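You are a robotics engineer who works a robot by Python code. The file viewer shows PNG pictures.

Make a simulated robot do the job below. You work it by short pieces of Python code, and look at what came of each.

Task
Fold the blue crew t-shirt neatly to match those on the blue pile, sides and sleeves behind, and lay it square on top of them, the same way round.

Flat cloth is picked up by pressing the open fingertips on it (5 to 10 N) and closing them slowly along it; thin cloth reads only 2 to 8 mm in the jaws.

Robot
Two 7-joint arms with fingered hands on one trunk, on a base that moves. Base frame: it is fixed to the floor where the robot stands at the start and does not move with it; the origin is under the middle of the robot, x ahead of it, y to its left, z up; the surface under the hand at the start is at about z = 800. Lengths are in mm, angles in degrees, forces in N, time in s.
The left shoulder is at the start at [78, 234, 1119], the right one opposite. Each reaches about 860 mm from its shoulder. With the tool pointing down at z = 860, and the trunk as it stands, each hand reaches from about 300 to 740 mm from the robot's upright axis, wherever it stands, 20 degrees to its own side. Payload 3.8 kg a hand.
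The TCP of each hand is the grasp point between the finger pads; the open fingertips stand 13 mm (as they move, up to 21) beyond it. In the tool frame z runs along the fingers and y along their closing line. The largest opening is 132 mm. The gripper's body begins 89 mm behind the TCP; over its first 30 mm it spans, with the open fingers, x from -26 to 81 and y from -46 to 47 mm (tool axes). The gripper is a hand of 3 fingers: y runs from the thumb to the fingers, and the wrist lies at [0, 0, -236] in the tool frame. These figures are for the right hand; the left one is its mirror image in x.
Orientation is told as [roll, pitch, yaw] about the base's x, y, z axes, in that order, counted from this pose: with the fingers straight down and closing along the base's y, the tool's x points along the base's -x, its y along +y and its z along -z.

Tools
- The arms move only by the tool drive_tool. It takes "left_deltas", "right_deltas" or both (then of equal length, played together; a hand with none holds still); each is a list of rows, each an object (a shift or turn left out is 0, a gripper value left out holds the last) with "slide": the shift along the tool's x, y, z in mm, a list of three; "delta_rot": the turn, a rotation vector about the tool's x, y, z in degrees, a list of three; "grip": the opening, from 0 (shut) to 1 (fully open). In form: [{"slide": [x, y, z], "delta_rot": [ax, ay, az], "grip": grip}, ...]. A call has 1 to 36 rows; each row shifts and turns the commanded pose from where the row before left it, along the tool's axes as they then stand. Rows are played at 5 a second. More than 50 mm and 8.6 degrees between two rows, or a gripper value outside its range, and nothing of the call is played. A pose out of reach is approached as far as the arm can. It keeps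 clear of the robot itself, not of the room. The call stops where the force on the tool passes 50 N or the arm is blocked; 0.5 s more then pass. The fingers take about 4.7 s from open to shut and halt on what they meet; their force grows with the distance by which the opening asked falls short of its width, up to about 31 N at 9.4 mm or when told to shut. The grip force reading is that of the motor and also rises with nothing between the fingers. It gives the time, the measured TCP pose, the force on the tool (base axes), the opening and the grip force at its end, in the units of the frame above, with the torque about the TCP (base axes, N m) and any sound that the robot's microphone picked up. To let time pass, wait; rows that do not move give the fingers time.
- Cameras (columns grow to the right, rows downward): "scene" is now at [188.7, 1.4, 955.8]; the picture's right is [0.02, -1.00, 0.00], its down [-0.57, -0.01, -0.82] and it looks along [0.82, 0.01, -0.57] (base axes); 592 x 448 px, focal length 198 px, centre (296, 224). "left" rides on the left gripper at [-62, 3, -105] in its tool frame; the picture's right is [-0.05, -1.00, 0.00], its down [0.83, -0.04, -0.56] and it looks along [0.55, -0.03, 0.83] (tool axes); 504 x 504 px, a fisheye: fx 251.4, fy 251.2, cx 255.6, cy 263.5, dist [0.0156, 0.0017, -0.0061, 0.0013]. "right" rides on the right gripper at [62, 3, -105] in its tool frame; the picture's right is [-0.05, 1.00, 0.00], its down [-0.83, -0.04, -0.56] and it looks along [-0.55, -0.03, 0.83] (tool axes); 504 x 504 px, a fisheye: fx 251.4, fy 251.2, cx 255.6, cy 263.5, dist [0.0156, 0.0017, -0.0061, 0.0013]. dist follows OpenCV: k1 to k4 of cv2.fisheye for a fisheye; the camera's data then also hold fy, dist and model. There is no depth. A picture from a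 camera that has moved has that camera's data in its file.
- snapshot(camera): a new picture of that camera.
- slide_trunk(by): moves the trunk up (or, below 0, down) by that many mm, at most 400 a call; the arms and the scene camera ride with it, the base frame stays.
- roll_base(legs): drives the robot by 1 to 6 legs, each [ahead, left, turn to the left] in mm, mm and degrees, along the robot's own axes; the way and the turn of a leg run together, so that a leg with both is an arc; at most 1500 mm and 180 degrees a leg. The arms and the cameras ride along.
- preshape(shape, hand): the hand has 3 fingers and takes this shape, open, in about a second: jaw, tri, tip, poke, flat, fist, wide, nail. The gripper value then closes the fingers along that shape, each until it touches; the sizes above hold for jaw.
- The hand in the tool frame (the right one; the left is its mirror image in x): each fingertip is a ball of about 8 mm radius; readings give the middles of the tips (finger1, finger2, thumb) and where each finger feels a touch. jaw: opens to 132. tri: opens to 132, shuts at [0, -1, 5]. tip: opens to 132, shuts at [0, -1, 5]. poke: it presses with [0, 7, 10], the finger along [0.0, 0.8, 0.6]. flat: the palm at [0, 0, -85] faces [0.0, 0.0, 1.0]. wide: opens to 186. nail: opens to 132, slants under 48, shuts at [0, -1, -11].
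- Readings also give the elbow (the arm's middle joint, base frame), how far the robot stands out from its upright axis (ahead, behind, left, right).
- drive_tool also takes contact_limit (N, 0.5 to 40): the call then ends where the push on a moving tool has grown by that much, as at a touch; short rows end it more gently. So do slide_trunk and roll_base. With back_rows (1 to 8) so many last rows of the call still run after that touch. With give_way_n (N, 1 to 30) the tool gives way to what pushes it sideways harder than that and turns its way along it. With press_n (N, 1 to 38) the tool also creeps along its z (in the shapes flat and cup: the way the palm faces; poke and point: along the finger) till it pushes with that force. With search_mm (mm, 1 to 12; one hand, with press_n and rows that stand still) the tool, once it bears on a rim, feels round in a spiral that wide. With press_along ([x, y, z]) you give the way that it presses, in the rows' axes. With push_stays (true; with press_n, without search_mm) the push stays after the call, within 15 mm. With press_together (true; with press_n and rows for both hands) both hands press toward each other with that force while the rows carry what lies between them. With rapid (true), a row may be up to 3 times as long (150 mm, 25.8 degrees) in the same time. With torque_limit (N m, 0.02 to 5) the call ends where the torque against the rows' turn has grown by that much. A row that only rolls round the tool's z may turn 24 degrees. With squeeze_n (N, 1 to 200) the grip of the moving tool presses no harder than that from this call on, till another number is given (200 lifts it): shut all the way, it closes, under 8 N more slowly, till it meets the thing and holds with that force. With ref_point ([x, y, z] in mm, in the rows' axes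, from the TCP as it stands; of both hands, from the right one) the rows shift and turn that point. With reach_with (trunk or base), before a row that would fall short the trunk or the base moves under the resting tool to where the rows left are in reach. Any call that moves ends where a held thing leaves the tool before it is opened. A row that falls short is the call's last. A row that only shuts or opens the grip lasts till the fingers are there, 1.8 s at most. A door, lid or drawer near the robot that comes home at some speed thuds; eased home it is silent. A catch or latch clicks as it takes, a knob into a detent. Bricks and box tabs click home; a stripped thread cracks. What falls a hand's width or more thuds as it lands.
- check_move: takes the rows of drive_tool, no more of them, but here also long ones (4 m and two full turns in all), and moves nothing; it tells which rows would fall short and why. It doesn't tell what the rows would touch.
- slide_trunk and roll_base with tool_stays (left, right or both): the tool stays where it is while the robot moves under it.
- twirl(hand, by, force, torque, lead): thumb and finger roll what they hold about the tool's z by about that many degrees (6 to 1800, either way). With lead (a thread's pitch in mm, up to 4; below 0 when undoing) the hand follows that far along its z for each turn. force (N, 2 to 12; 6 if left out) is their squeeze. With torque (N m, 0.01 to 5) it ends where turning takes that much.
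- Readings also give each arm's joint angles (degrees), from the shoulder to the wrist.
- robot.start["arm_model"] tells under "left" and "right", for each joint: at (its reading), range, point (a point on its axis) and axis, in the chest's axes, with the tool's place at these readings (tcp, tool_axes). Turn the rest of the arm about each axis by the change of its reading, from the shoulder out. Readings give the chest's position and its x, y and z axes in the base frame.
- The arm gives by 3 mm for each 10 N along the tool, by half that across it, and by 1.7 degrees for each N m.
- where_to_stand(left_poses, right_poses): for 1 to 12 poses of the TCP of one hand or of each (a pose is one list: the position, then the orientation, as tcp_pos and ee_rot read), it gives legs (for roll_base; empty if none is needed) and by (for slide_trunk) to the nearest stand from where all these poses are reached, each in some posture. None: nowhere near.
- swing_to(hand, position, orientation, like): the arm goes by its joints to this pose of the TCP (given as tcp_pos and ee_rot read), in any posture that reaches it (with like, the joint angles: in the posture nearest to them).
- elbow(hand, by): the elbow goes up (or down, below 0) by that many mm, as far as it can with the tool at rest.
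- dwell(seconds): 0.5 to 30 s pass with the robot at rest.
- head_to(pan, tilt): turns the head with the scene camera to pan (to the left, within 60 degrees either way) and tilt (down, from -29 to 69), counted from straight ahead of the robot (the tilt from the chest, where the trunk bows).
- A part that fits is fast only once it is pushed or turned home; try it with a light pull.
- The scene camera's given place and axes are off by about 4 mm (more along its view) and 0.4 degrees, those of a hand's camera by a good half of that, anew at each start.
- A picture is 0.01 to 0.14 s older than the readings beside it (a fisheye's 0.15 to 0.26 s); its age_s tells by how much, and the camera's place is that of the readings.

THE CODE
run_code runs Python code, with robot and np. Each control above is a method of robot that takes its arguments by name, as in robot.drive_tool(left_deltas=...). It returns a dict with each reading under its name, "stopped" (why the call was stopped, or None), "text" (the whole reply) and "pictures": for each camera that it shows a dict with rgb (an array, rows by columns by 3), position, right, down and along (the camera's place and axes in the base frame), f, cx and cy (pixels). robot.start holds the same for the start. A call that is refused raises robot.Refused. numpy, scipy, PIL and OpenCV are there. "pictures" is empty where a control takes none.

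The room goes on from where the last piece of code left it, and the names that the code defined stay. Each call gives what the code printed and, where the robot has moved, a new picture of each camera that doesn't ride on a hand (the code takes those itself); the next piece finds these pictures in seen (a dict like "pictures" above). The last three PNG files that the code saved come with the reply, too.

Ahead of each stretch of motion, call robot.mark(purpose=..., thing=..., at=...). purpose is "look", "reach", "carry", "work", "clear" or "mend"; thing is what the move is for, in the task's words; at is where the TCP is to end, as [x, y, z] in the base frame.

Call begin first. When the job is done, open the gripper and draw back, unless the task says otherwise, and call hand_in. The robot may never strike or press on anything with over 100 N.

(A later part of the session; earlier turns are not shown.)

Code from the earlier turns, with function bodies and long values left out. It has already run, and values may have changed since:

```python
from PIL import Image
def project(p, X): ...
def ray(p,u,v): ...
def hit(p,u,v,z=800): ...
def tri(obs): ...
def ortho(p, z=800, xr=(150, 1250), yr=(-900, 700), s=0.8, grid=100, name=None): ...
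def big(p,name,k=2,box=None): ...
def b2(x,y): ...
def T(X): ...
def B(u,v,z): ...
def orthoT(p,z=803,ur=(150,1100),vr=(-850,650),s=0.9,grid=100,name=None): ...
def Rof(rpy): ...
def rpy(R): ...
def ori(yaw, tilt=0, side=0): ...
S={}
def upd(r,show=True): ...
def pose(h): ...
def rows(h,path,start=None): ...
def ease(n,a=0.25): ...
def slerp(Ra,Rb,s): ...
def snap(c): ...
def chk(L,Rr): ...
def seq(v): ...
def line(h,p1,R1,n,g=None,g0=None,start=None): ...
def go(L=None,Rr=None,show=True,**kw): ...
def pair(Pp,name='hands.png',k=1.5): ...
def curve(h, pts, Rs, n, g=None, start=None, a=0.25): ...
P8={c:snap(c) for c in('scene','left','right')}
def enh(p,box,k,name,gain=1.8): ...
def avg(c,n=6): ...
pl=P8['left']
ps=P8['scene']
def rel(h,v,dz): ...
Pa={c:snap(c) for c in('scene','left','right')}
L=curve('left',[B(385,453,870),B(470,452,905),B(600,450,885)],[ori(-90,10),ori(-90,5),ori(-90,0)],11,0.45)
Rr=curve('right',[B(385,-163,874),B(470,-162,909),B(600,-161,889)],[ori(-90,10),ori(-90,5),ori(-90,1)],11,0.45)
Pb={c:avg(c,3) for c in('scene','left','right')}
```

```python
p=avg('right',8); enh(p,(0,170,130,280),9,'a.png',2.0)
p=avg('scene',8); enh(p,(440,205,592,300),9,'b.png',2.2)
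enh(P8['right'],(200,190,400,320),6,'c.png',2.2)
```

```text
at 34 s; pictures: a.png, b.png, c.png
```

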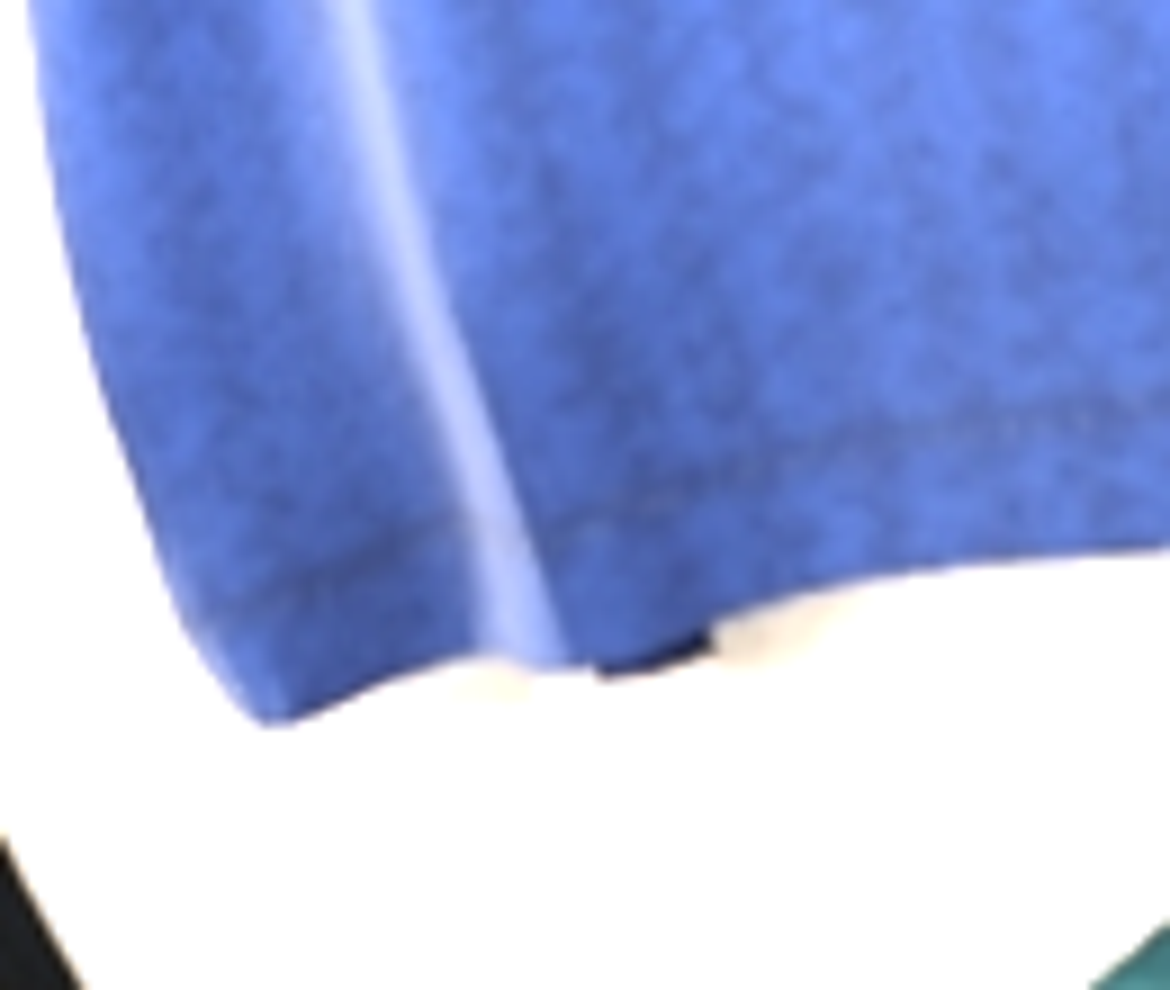

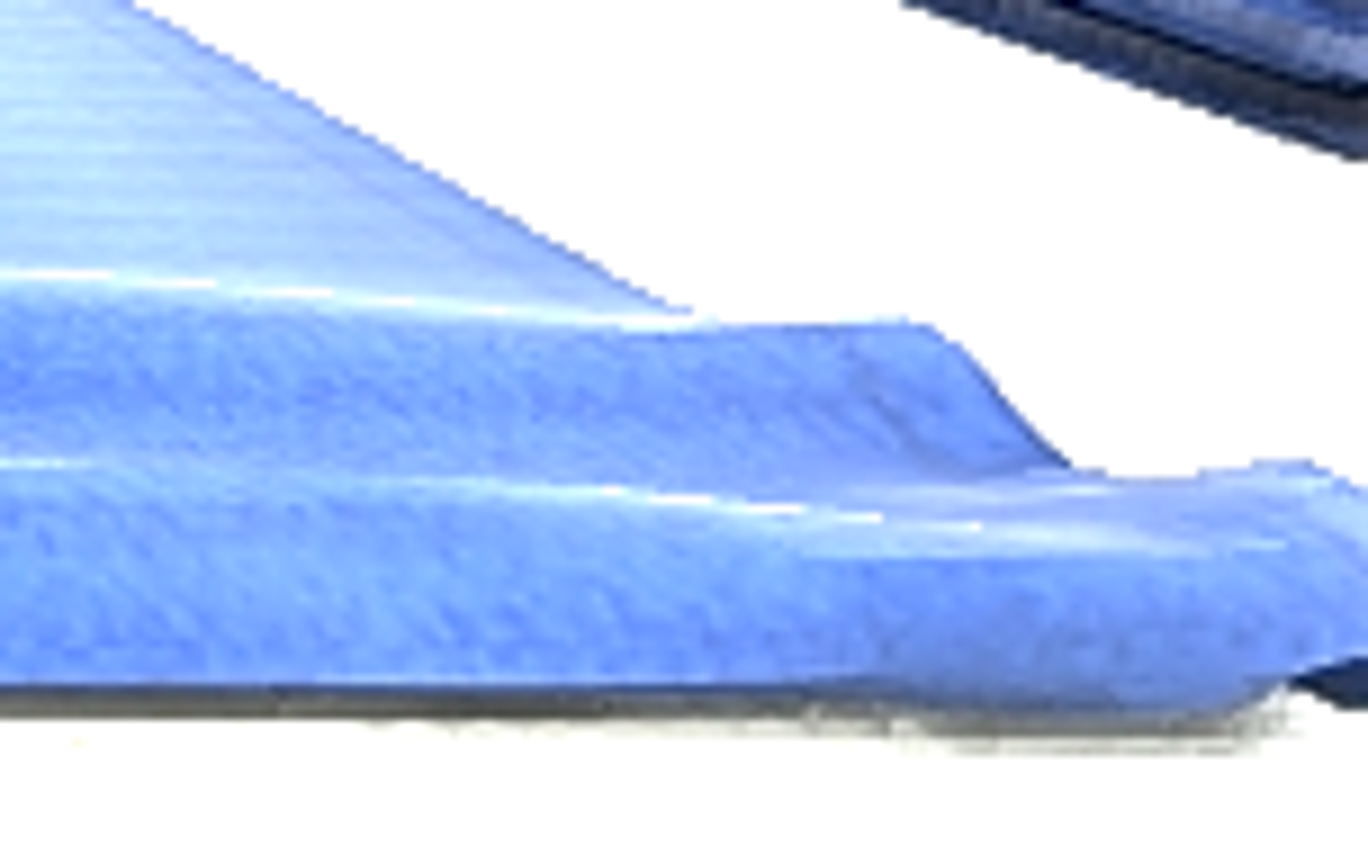

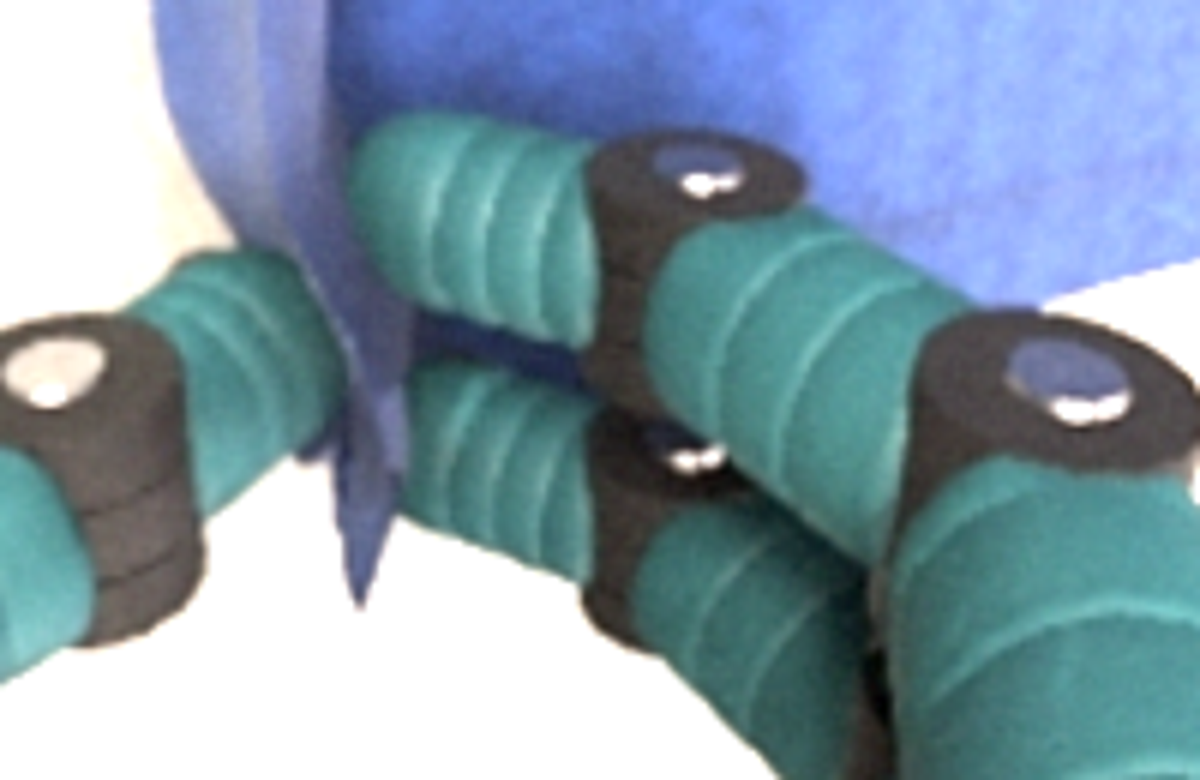

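```python
r=go(line('left',B(638,441,824),ori(-90,0.3),5),line('right',B(631,-164,828),ori(-90,1.2),5))
def pinch(g0,hands=('left','right'),n=10,F=7,pre=5):
    d=[{'grip':float(g0)}]*pre+[{'grip':float(g)} for g in np.linspace(g0,0,n+1)[1:]]+[{'grip':0.0}]
    return upd(robot.drive_tool(press_n=F,**{h+'_deltas':d for h in hands}))
robot.mark(purpose='work',thing='blue crew t-shirt: pinch the far fold line',at=list(B(638,441,815)))
r=pinch(0.45)
Pc={c:snap(c) for c in('scene','left','right')}
pair(Pc)
```

```text
stopped None clock 35.9 base [23.0, 149.4, -9.1] chest [56.7, 141.0, 1107.4]
left uvz [637.2 441.4 824.1] rot [0.1, -0.1, -99.4] F [-0.2 -0.1  0.4] w 58.2 gf 0.0 q [97.9, 56.5, -75.0, 61.2, 91.9, -82.6, 26.1]
    tips [[-11.4, 37.0, 4.4], [11.5, 37.3, 6.1], [0.1, -37.7, 4.4]] {}
right uvz [ 631.  -164.1  828.2] rot [1.1, -0.2, -99.2] F [-0.1  0.1  0. ] w 57.9 gf 0.2 q [95.0, 59.8, -70.7, 64.9, 89.0, -83.5, 26.0]
    tips [[12.0, 37.1, 5.8], [-11.9, 37.9, 5.5], [0.5, -37.8, 5.1]] {}
stopped None clock 43.1 base [23.0, 149.4, -9.1] chest [55.6, 141.2, 1107.3]
left uvz [638.1 440.7 814.3] rot [0.3, -0.2, -99.4] F [-0.2 -0.1  7.7] w 11.4 gf 31.0 q [96.8, 55.7, -74.6, 60.4, 91.2, -81.6, 25.8]
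    tips [[-11.9, 9.3, 2.8], [11.9, 10.5, 3.3], [-0.6, -8.4, 0.9]] {}
right uvz [ 631.5 -164.   819.9] rot [1.4, -0.1, -99.2] F [ 0.6 -0.2  6.7] w 9.3 gf 30.9 q [94.0, 59.3, -70.3, 64.5, 88.4, -82.5, 25.9]
    tips [[12.1, 9.1, 2.7], [-12.6, 8.2, 2.6], [-0.7, -8.2, 1.0]] {}
at 43 s; pictures: scene, hands.png
```

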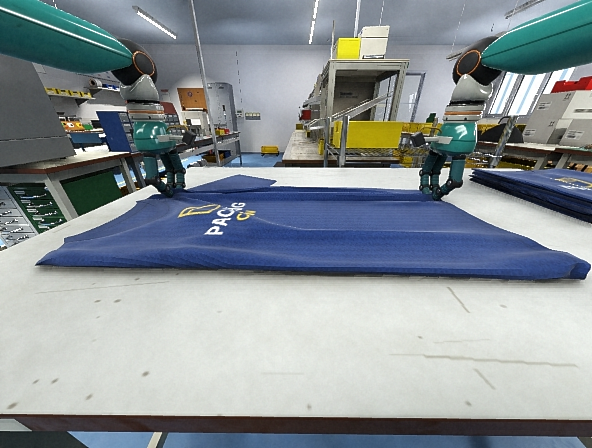

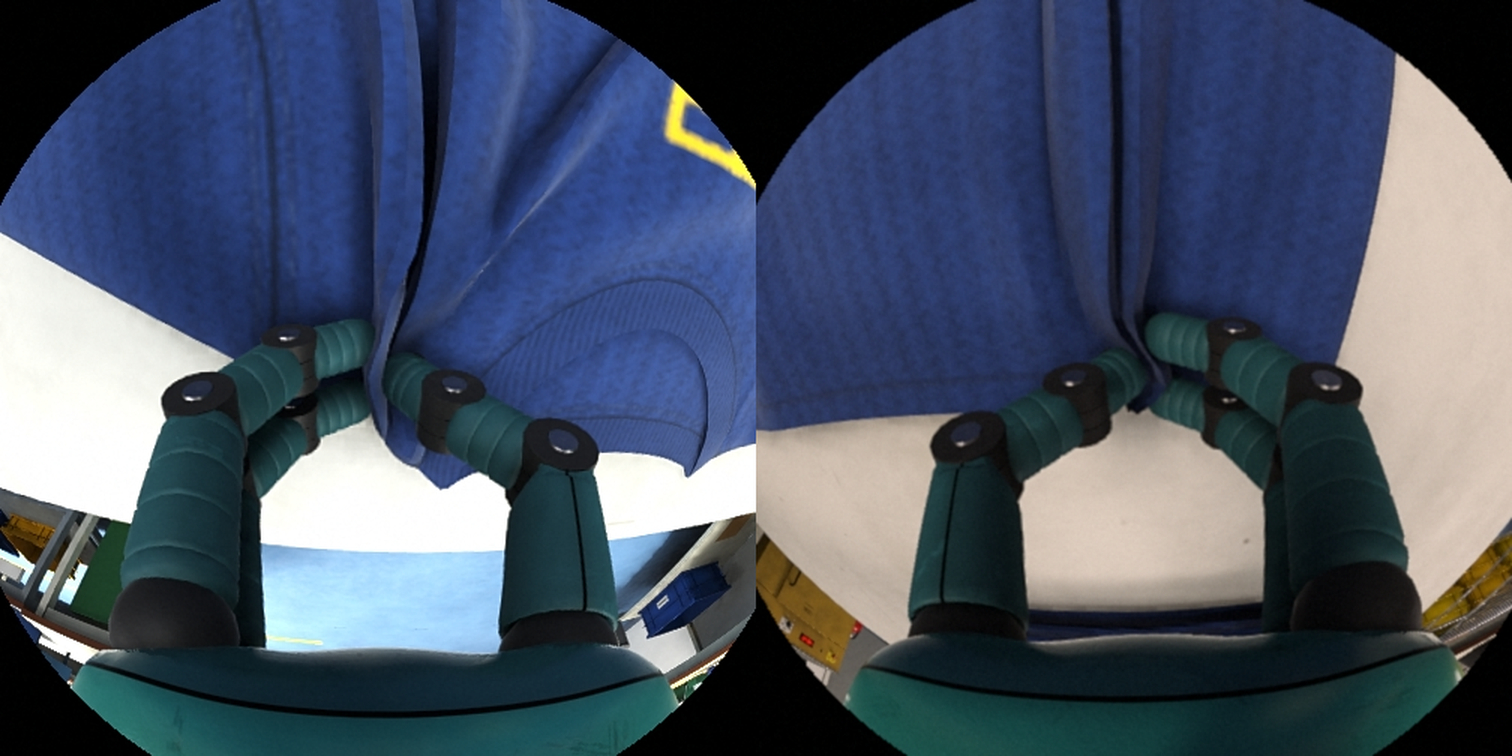

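```python
robot.mark(purpose='work',thing='blue crew t-shirt: fold the far side behind',at=list(B(378,447,1045)))
L=curve('left',[B(595,444,882),B(525,446,958),B(445,447,1018),B(380,447,1048)],[ori(-90,0)]*4,18)
Rr=curve('right',[B(588,-167,887),B(518,-169,963),B(438,-170,1023),B(373,-170,1053)],[ori(-90,0)]*4,18)
chk(L,Rr)
r=go(L,Rr)
Pd={c:avg(c,3) for c in('scene','left','right')}
pair(Pd); big(Pd['scene'],'a.png',2)
```

```text
every row is in reach
left fingertips at the last pose, as now bent (base frame): [[455.0, 365.0, 1042.0], [460.0, 389.0, 1041.0], [440.0, 380.0, 1044.0]]
right fingertips at the last pose, as now bent (base frame): [[352.0, -217.0, 1047.0], [347.0, -241.0, 1047.0], [335.0, -226.0, 1049.0]]
stopped None clock 47.0 base [23.0, 149.4, -9.1] chest [56.3, 141.1, 1108.3]
left uvz [ 380.1  446.6 1045.3] rot [-0.1, 0.0, -99.5] F [-0.1 -0.9 -0.3] w 10.5 gf 31.1 q [109.6, 97.3, -58.9, 122.8, 116.0, -101.2, 55.5]
    tips [[-11.9, 9.3, 2.8], [11.3, 9.9, 4.3], [-0.6, -8.4, 0.9]] {}
right uvz [ 373.8 -169.1 1050.6] rot [-0.3, -0.2, -99.5] F [-0.1  0.7 -0.3] w 9.3 gf 31.2 q [104.7, 100.4, -53.5, 122.3, 116.7, -102.9, 52.6]
    tips [[12.1, 9.1, 2.7], [-12.6, 8.2, 2.6], [-0.7, -8.2, 1.0]] {}
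at 48 s; pictures: scene, hands.png, a.png
```

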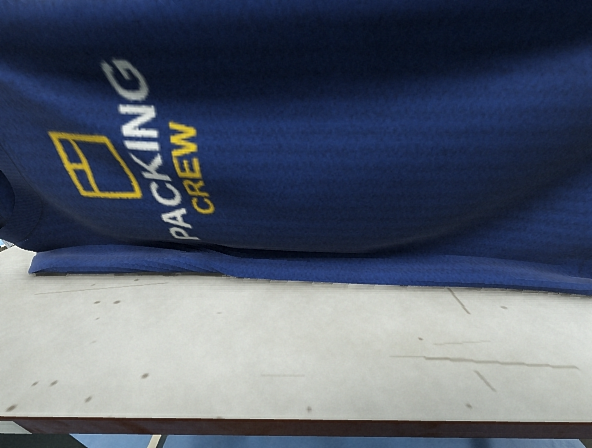

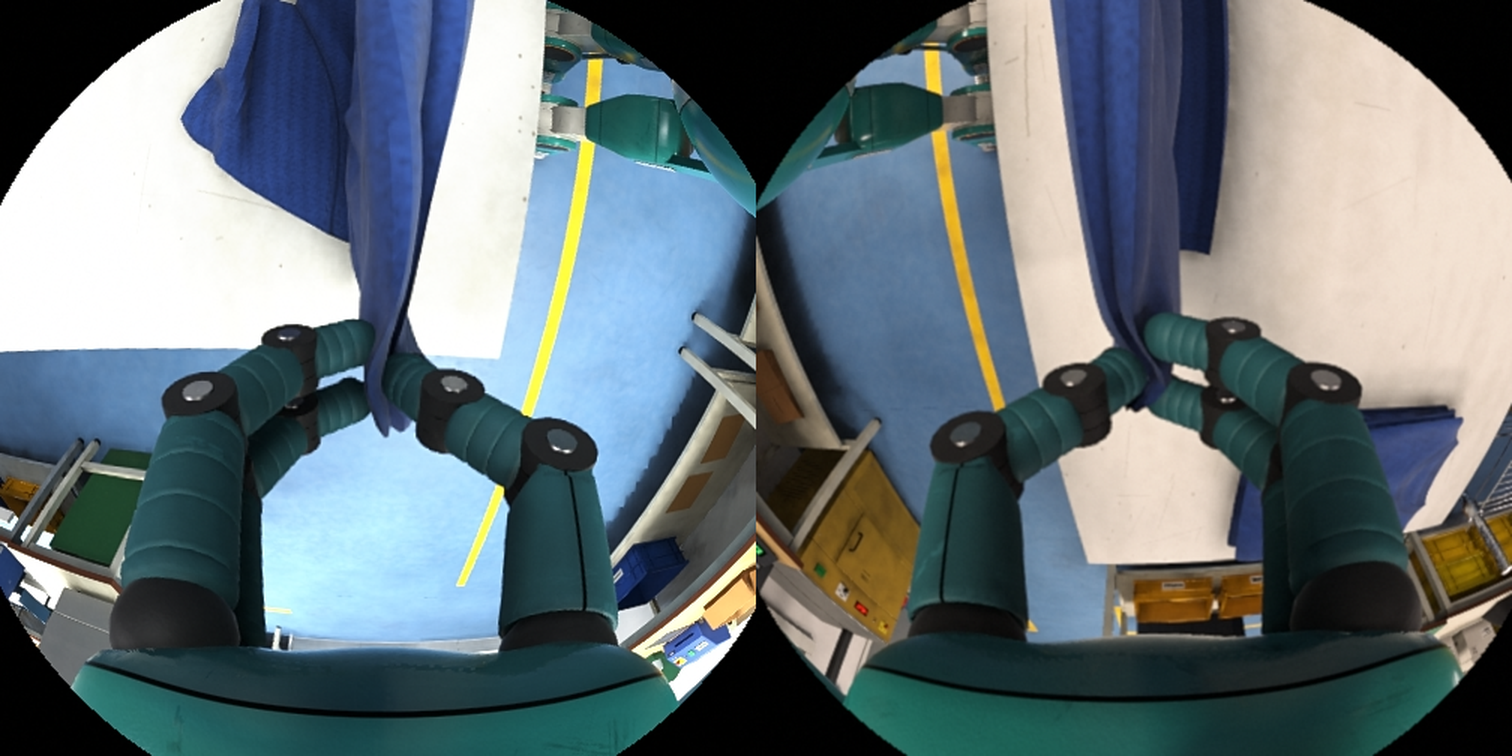

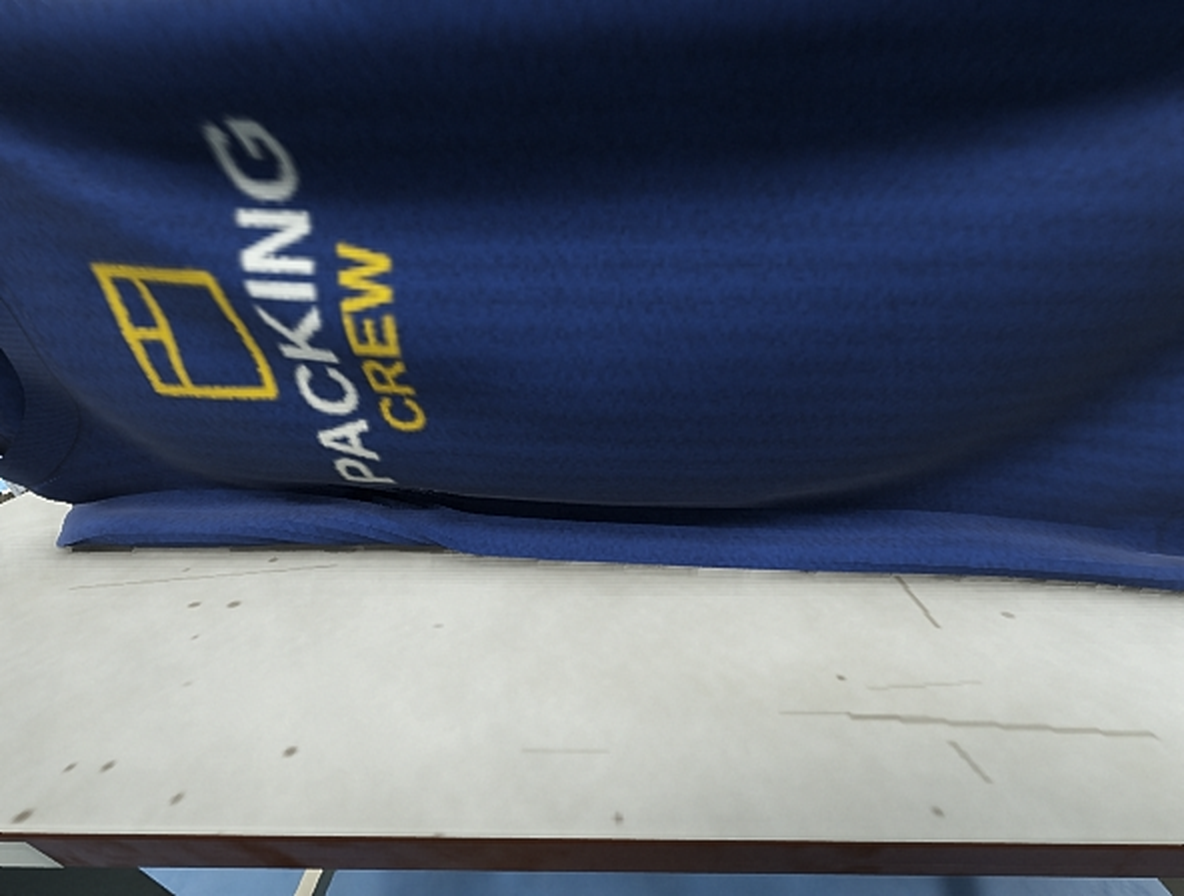

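```python
pl=avg('left',8); pr=avg('right',8)
enh(pl,(100,0,340,230),5,'a.png',1.5)
enh(pr,(170,0,350,230),5,'b.png',2.2)
a=orthoT(pl,z=806,ur=(280,680),vr=(150,550),s=2,grid=50); b=orthoT(pr,z=806,ur=(280,680),vr=(-250,150),s=2,grid=50)
Image.fromarray(np.hstack([a,b])).save('c.png')
```

```text
at 48 s; pictures: a.png, b.png, c.png
```

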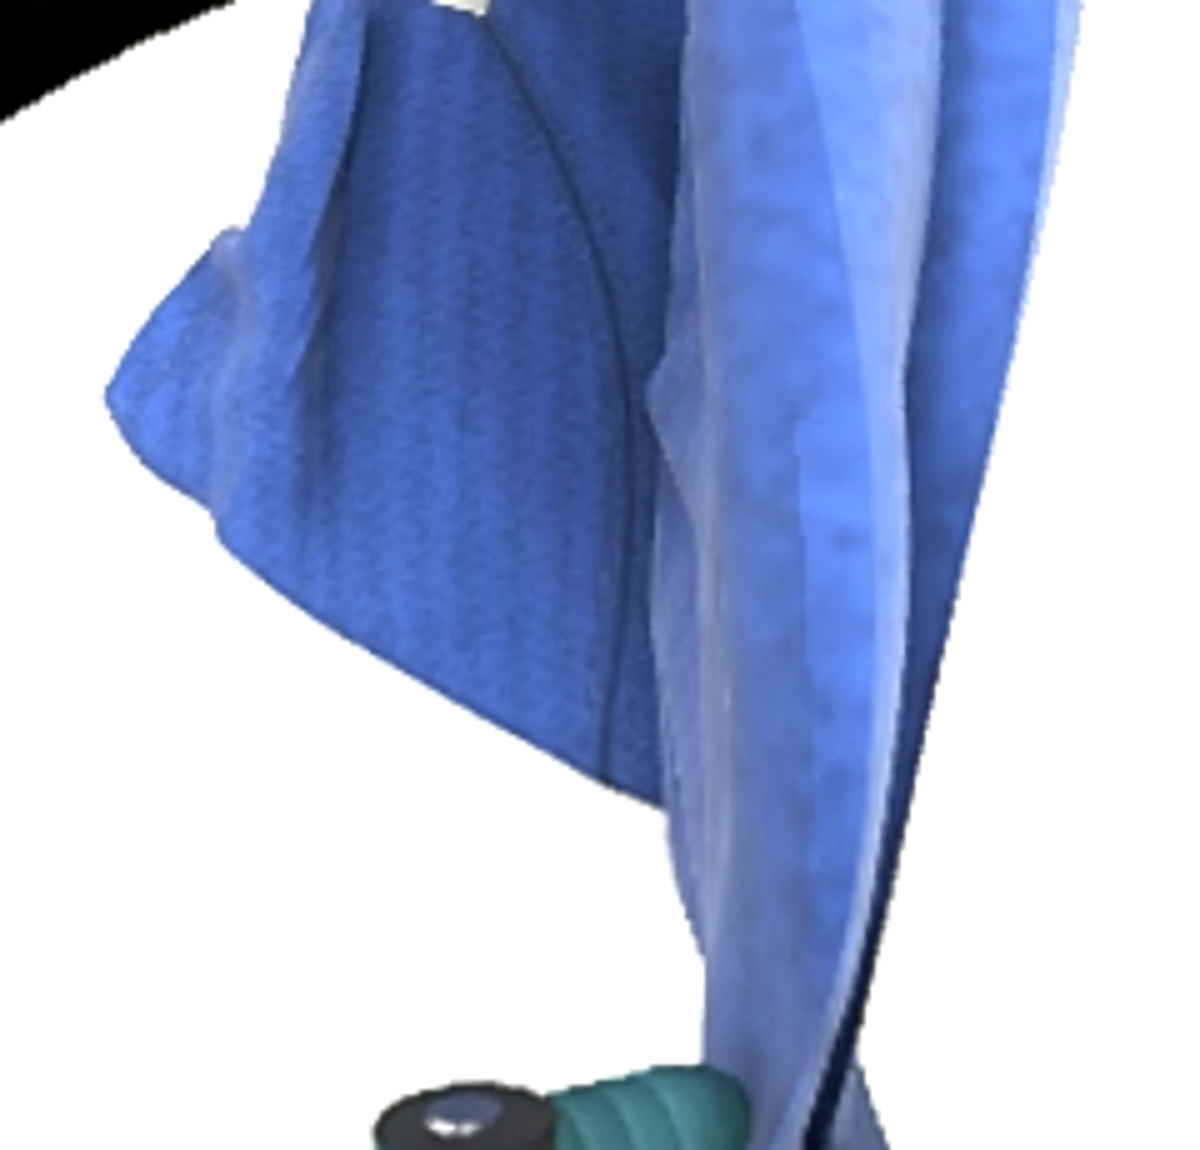

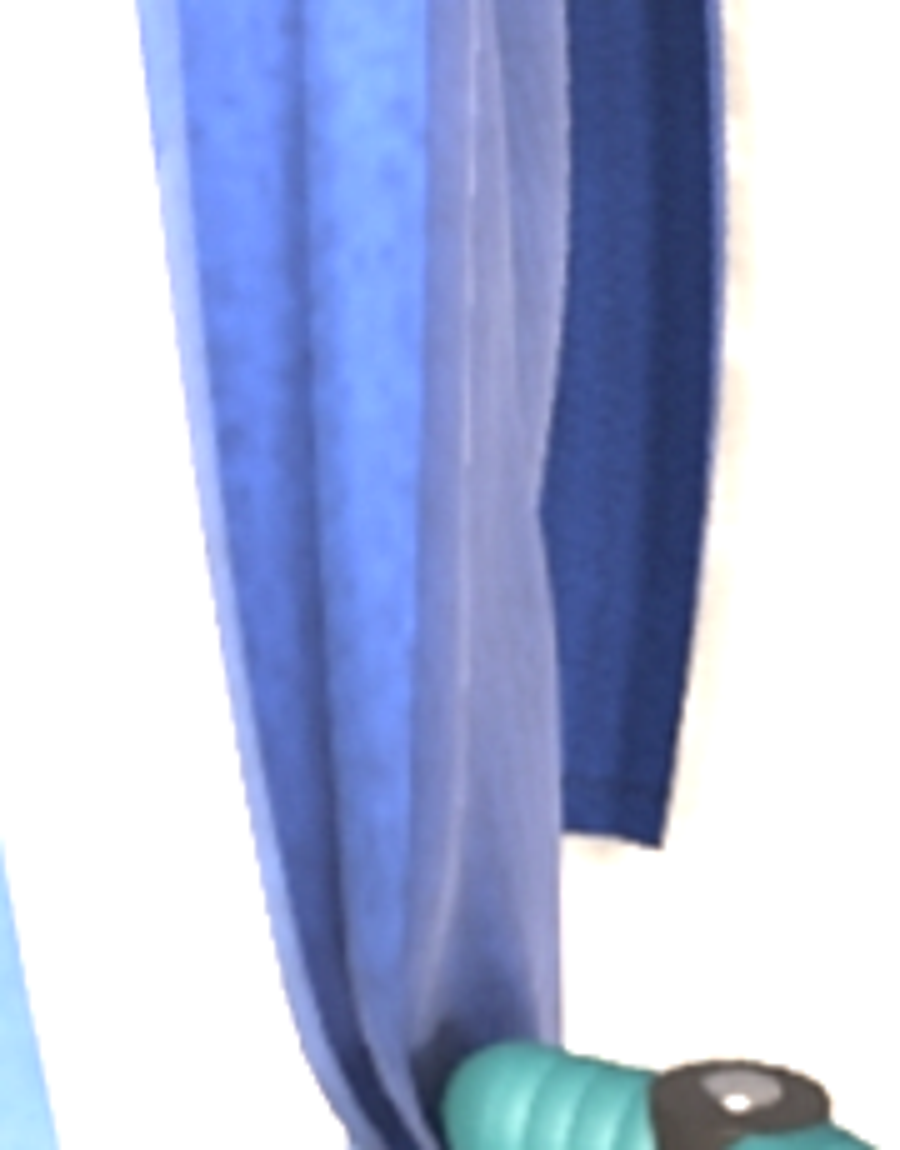

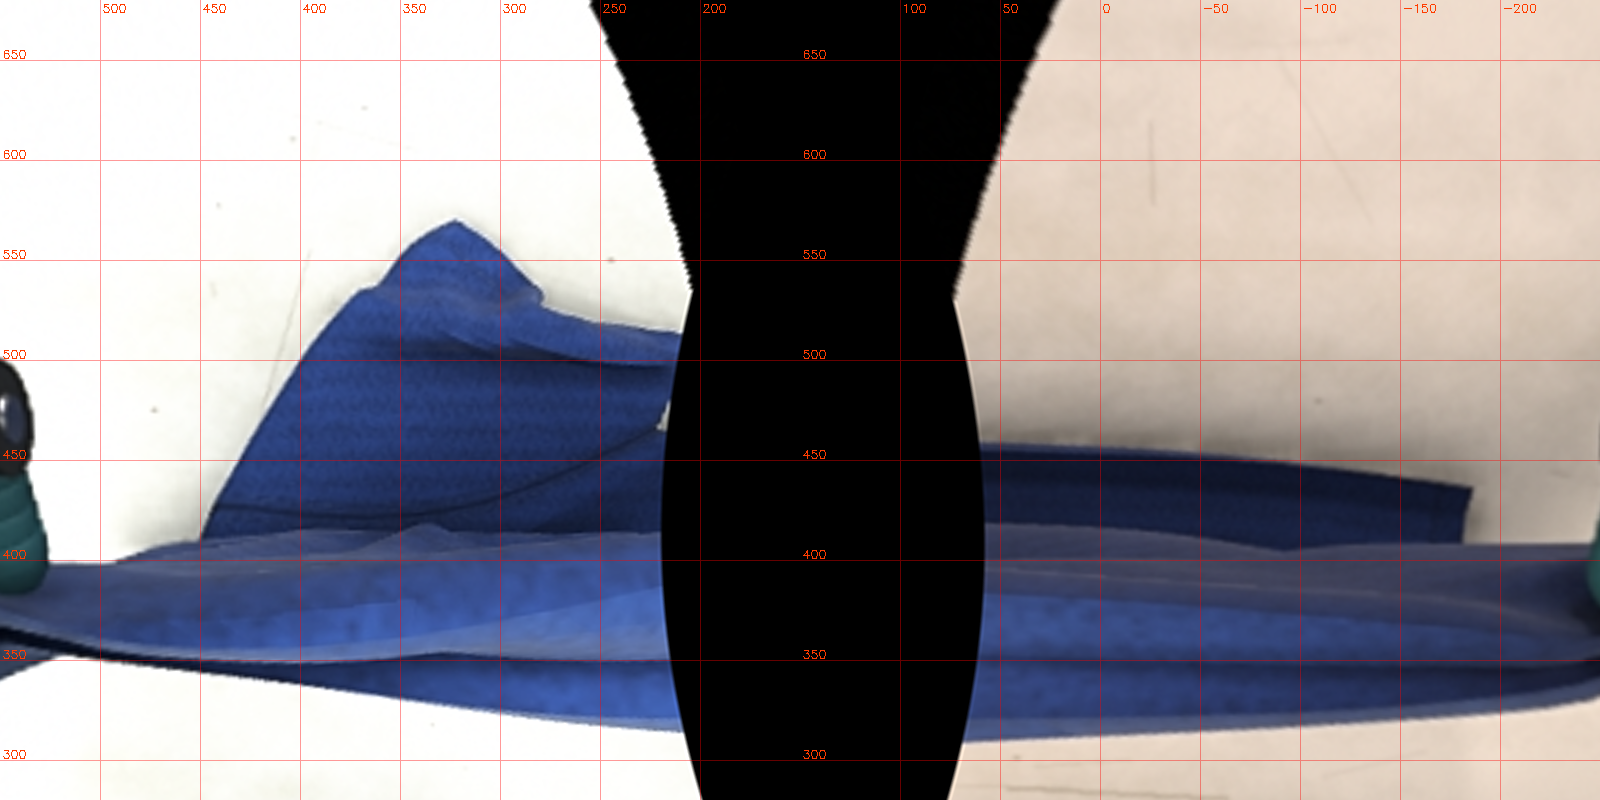

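```python
def fold2(v_list,du,dz):
    W=[(362,1058,0),(388,1036,0),(432,1008,-2),(490,935,-6),(525,893,-9)]
    return [B(u+du,v,z+dz) for (u,z,t),v in zip(W,v_list)],[ori(-90,t) for u,z,t in W]
L0=line('left',B(360,451,1058),ori(-90,0),4); R0_=line('right',B(357,-173,1054),ori(-90,0),4)
W=[(388,1036,0),(432,1008,-2),(490,938,-6),(528,890,-9)]
L=L0+curve('left',[B(u,451,z) for u,z,t in W],[ori(-90,t) for u,z,t in W],14,start=L0[-1][:2])
Rr=R0_+curve('right',[B(u-5,-173,z+d) for (u,z,t),d in zip(W,(2,6,12,14))],[ori(-90,t) for u,z,t in W],14,start=R0_[-1][:2])
chk(L+[(B(612,446,821),ori(-90,-14))],Rr+[(B(606,-168,826),ori(-90,-14))])
r=go(L,Rr)
Pe={c:avg(c,3) for c in('scene','left','right')}
pair(Pe); big(Pe['scene'],'a.png',2)
```

```text
every row is in reach
left fingertips at the last pose, as now bent (base frame): [[683.0, 328.0, 815.0], [687.0, 352.0, 814.0], [669.0, 342.0, 821.0]]
right fingertips at the last pose, as now bent (base frame): [[581.0, -254.0, 820.0], [576.0, -277.0, 821.0], [564.0, -263.0, 826.0]]
stopped None clock 52.1 base [23.0, 149.4, -9.1] chest [56.7, 140.9, 1107.6]
left uvz [527.9 451.2 888.8] rot [-9.3, 0.0, -99.0] F [-0.1 -1.7  0.3] w 10.2 gf 31.3 q [99.1, 71.8, -72.6, 86.5, 100.5, -94.1, 37.6]
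    tips [[-11.9, 9.3, 2.8], [11.3, 9.9, 4.3], [-0.6, -8.4, 0.9]] {}
right uvz [ 523.7 -173.4  902.7] rot [-9.0, 0.2, -99.5] F [-0.1  1.7 -0.3] w 9.0 gf 31.0 q [96.0, 74.2, -66.6, 87.2, 99.2, -97.4, 35.9]
    tips [[12.1, 9.1, 2.7], [-12.6, 8.2, 2.6], [-0.7, -8.2, 1.0]] {}
at 53 s; pictures: scene, hands.png, a.png
```

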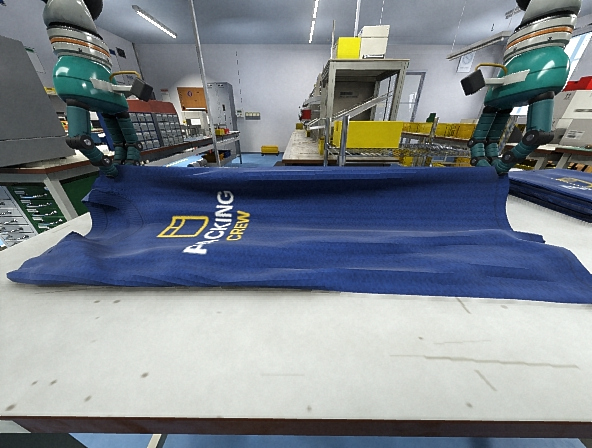

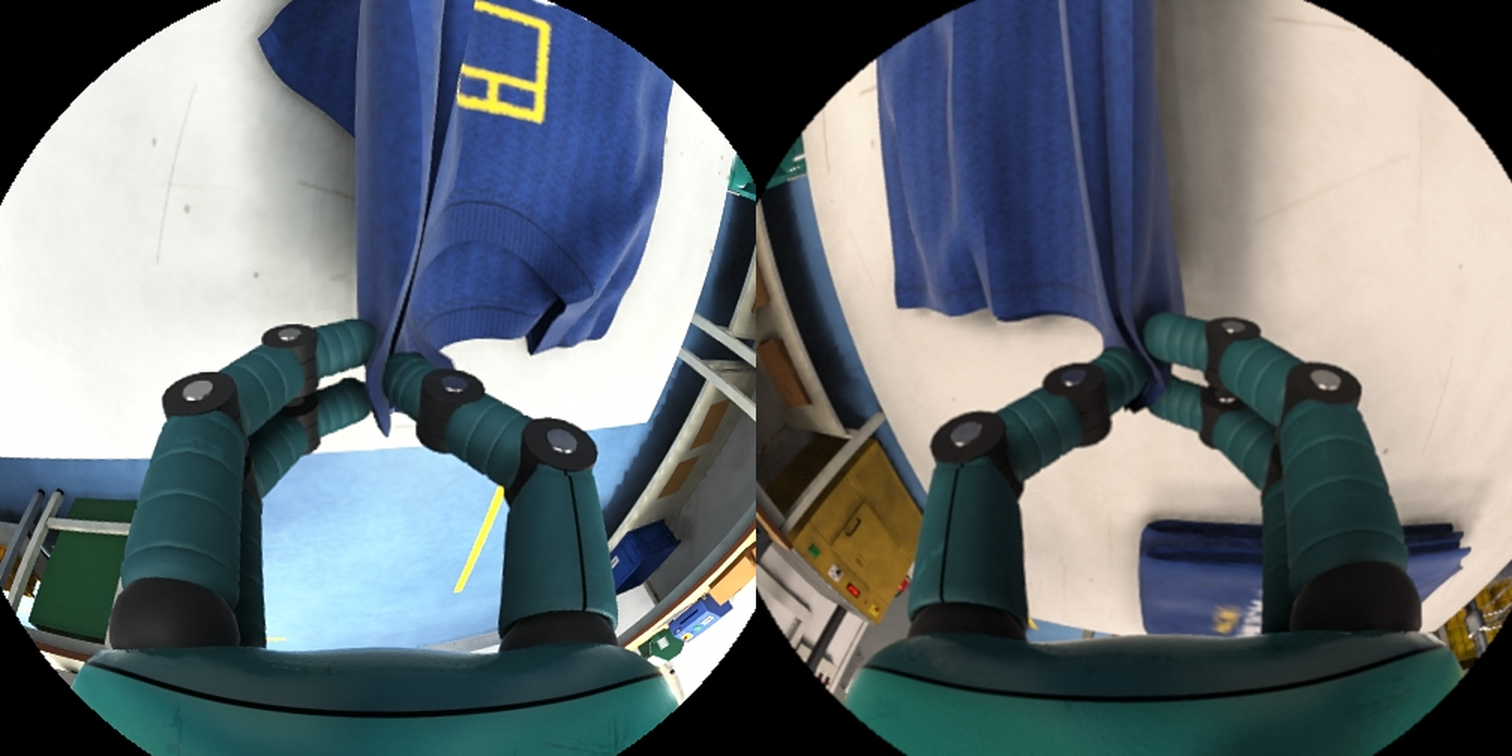

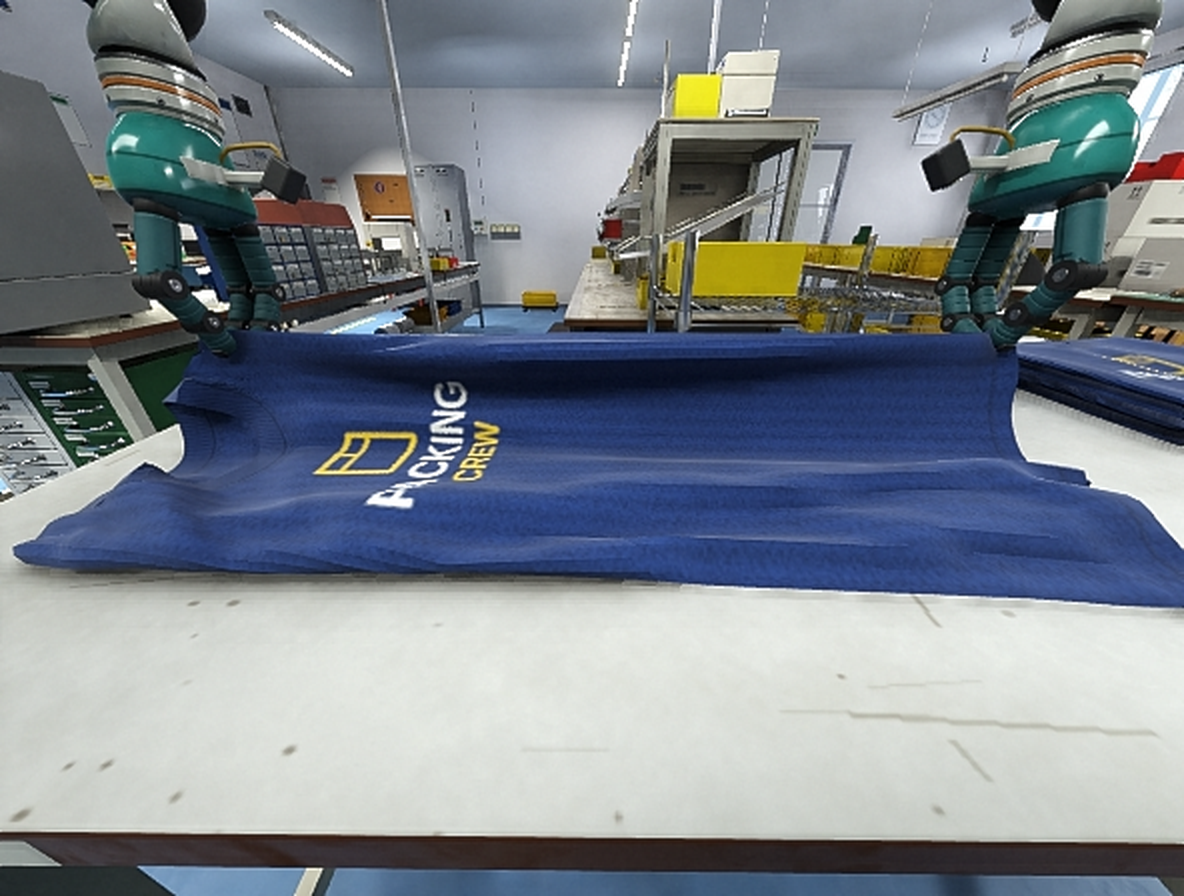

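```python
r=robot.snapshot(camera='scene'); print({k:v for k,v in r.items() if k not in('pictures','text')})
for h in('left','right'): print(h,T(S[h+'_tcp_pos']),S[h+'_ee_rot'],S[h+'_grip_width'])
Pe={c:avg(c,4) for c in('scene','left','right')}
for c in('left','right'): print(c,'camera at',T(Pe[c]['position']))
a=orthoT(Pe['left'],z=810,ur=(280,680),vr=(200,560),s=2,grid=50); b=orthoT(Pe['right'],z=810,ur=(280,680),vr=(-260,100),s=2,grid=50)
Image.fromarray(np.hstack([a,b])).save('a.png')
orthoT(Pe['scene'],z=808,ur=(280,600),vr=(-260,560),s=1.7,grid=50,name='b.png')
```

```text
{'stopped': None, 'taken': ''}
left [527.9 451.2 888.8] [-9.3, 0.0, -99.0] 10.2
right [ 523.7 -173.4  902.7] [-9.0, 0.2, -99.5] 9.0
left camera at [547.8 389.2 993. ]
right camera at [ 541.9 -111.3 1005.1]
at 53 s; pictures: a.png, b.png
```

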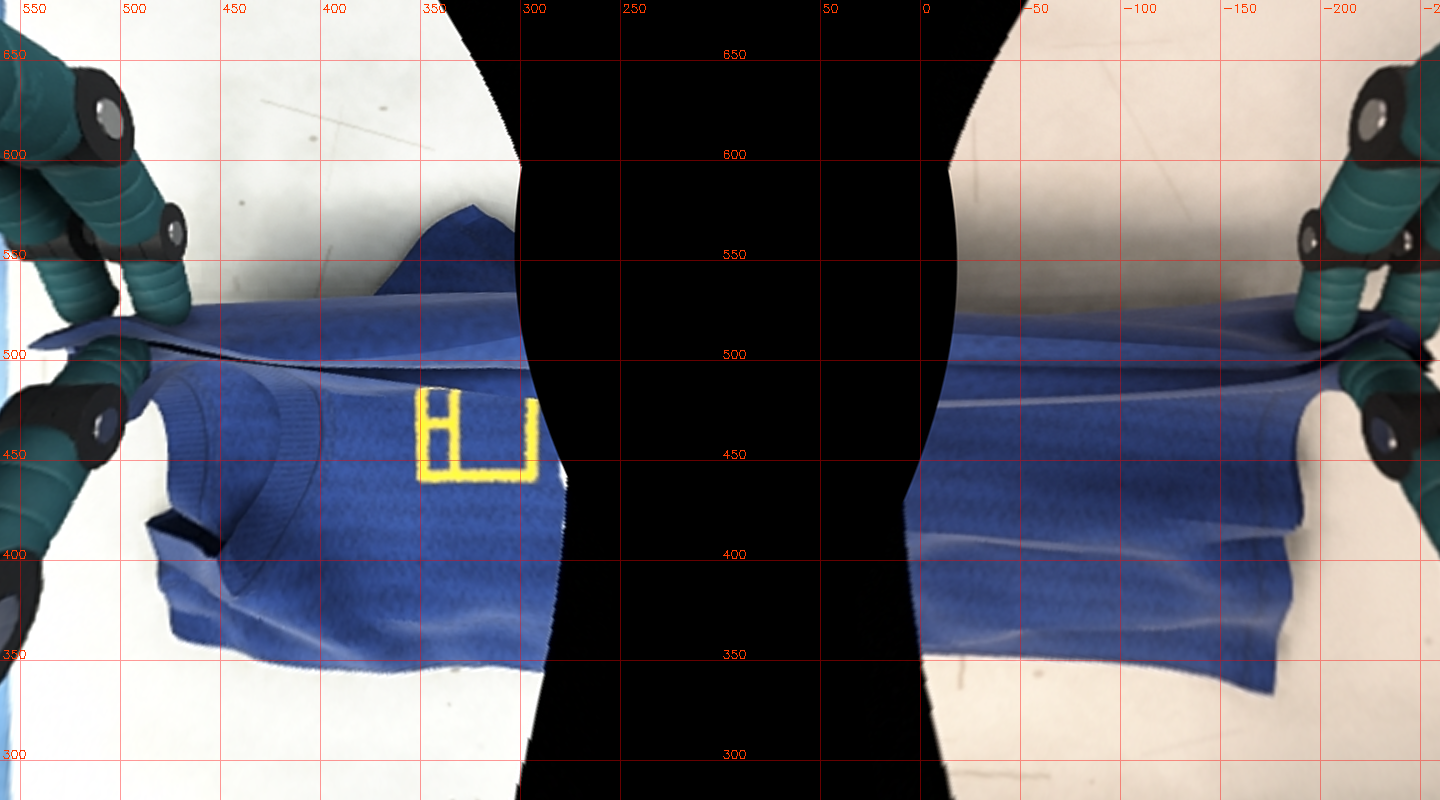

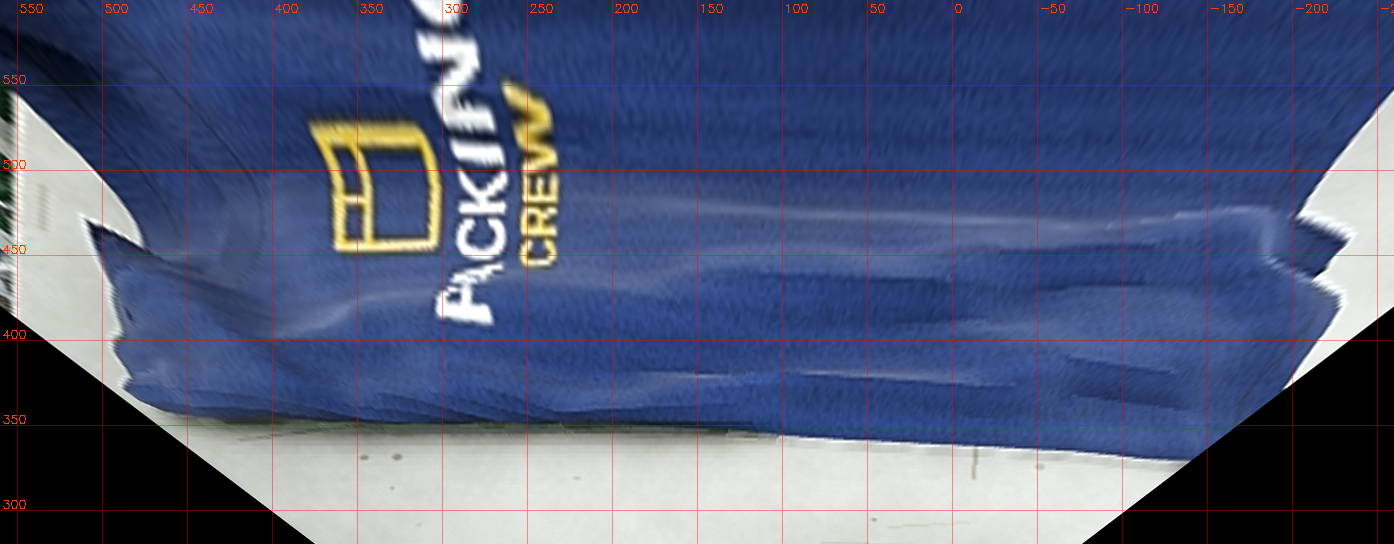

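```python
robot.mark(purpose='work',thing='blue crew t-shirt: fold the far side behind',at=list(B(614,449,824)))
L=curve('left',[B(578,451,859),B(614,449,826)],[ori(-90,-12),ori(-90,-14)],10)
Rr=curve('right',[B(568,-173,867),B(601,-172,831)],[ori(-90,-12),ori(-90,-14)],10)
chk(L,Rr)
r=go(L,Rr)
Pf={c:avg(c,4) for c in('scene','left','right')}
pair(Pf); big(Pf['scene'],'b.png',3,box=(0,130,592,330))
a=orthoT(Pf['left'],z=812,ur=(280,700),vr=(220,560),s=2,grid=50); b=orthoT(Pf['right'],z=812,ur=(280,700),vr=(-260,80),s=2,grid=50)
Image.fromarray(np.hstack([a,b])).save('a.png')
```

```text
every row is in reach
left fingertips at the last pose, as now bent (base frame): [[685.0, 330.0, 822.0], [690.0, 353.0, 821.0], [672.0, 344.0, 828.0]]
right fingertips at the last pose, as now bent (base frame): [[574.0, -256.0, 827.0], [569.0, -280.0, 827.0], [558.0, -266.0, 833.0]]
stopped None clock 55.1 base [23.0, 149.4, -9.1] chest [56.5, 140.9, 1107.6]
left uvz [614.4 449.1 827.1] rot [-13.5, -0.2, -99.4] F [-0.4 -1.3  0.2] w 10.2 gf 31.0 q [99.6, 48.7, -75.0, 43.8, 95.9, -96.3, 16.5]
    tips [[-11.9, 9.3, 2.8], [11.3, 9.9, 4.3], [-0.6, -8.4, 0.9]] {}
right uvz [ 600.3 -171.   832.2] rot [-14.0, -0.1, -99.4] F [-0.2  1.3 -0.2] w 8.4 gf 30.4 q [96.8, 53.1, -70.4, 50.1, 93.2, -98.3, 18.2]
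    tips [[11.9, 8.0, 3.1], [-11.8, 6.2, 3.5], [-0.7, -8.2, 1.0]] {}
at 56 s; pictures: scene, hands.png, b.png, a.png
```

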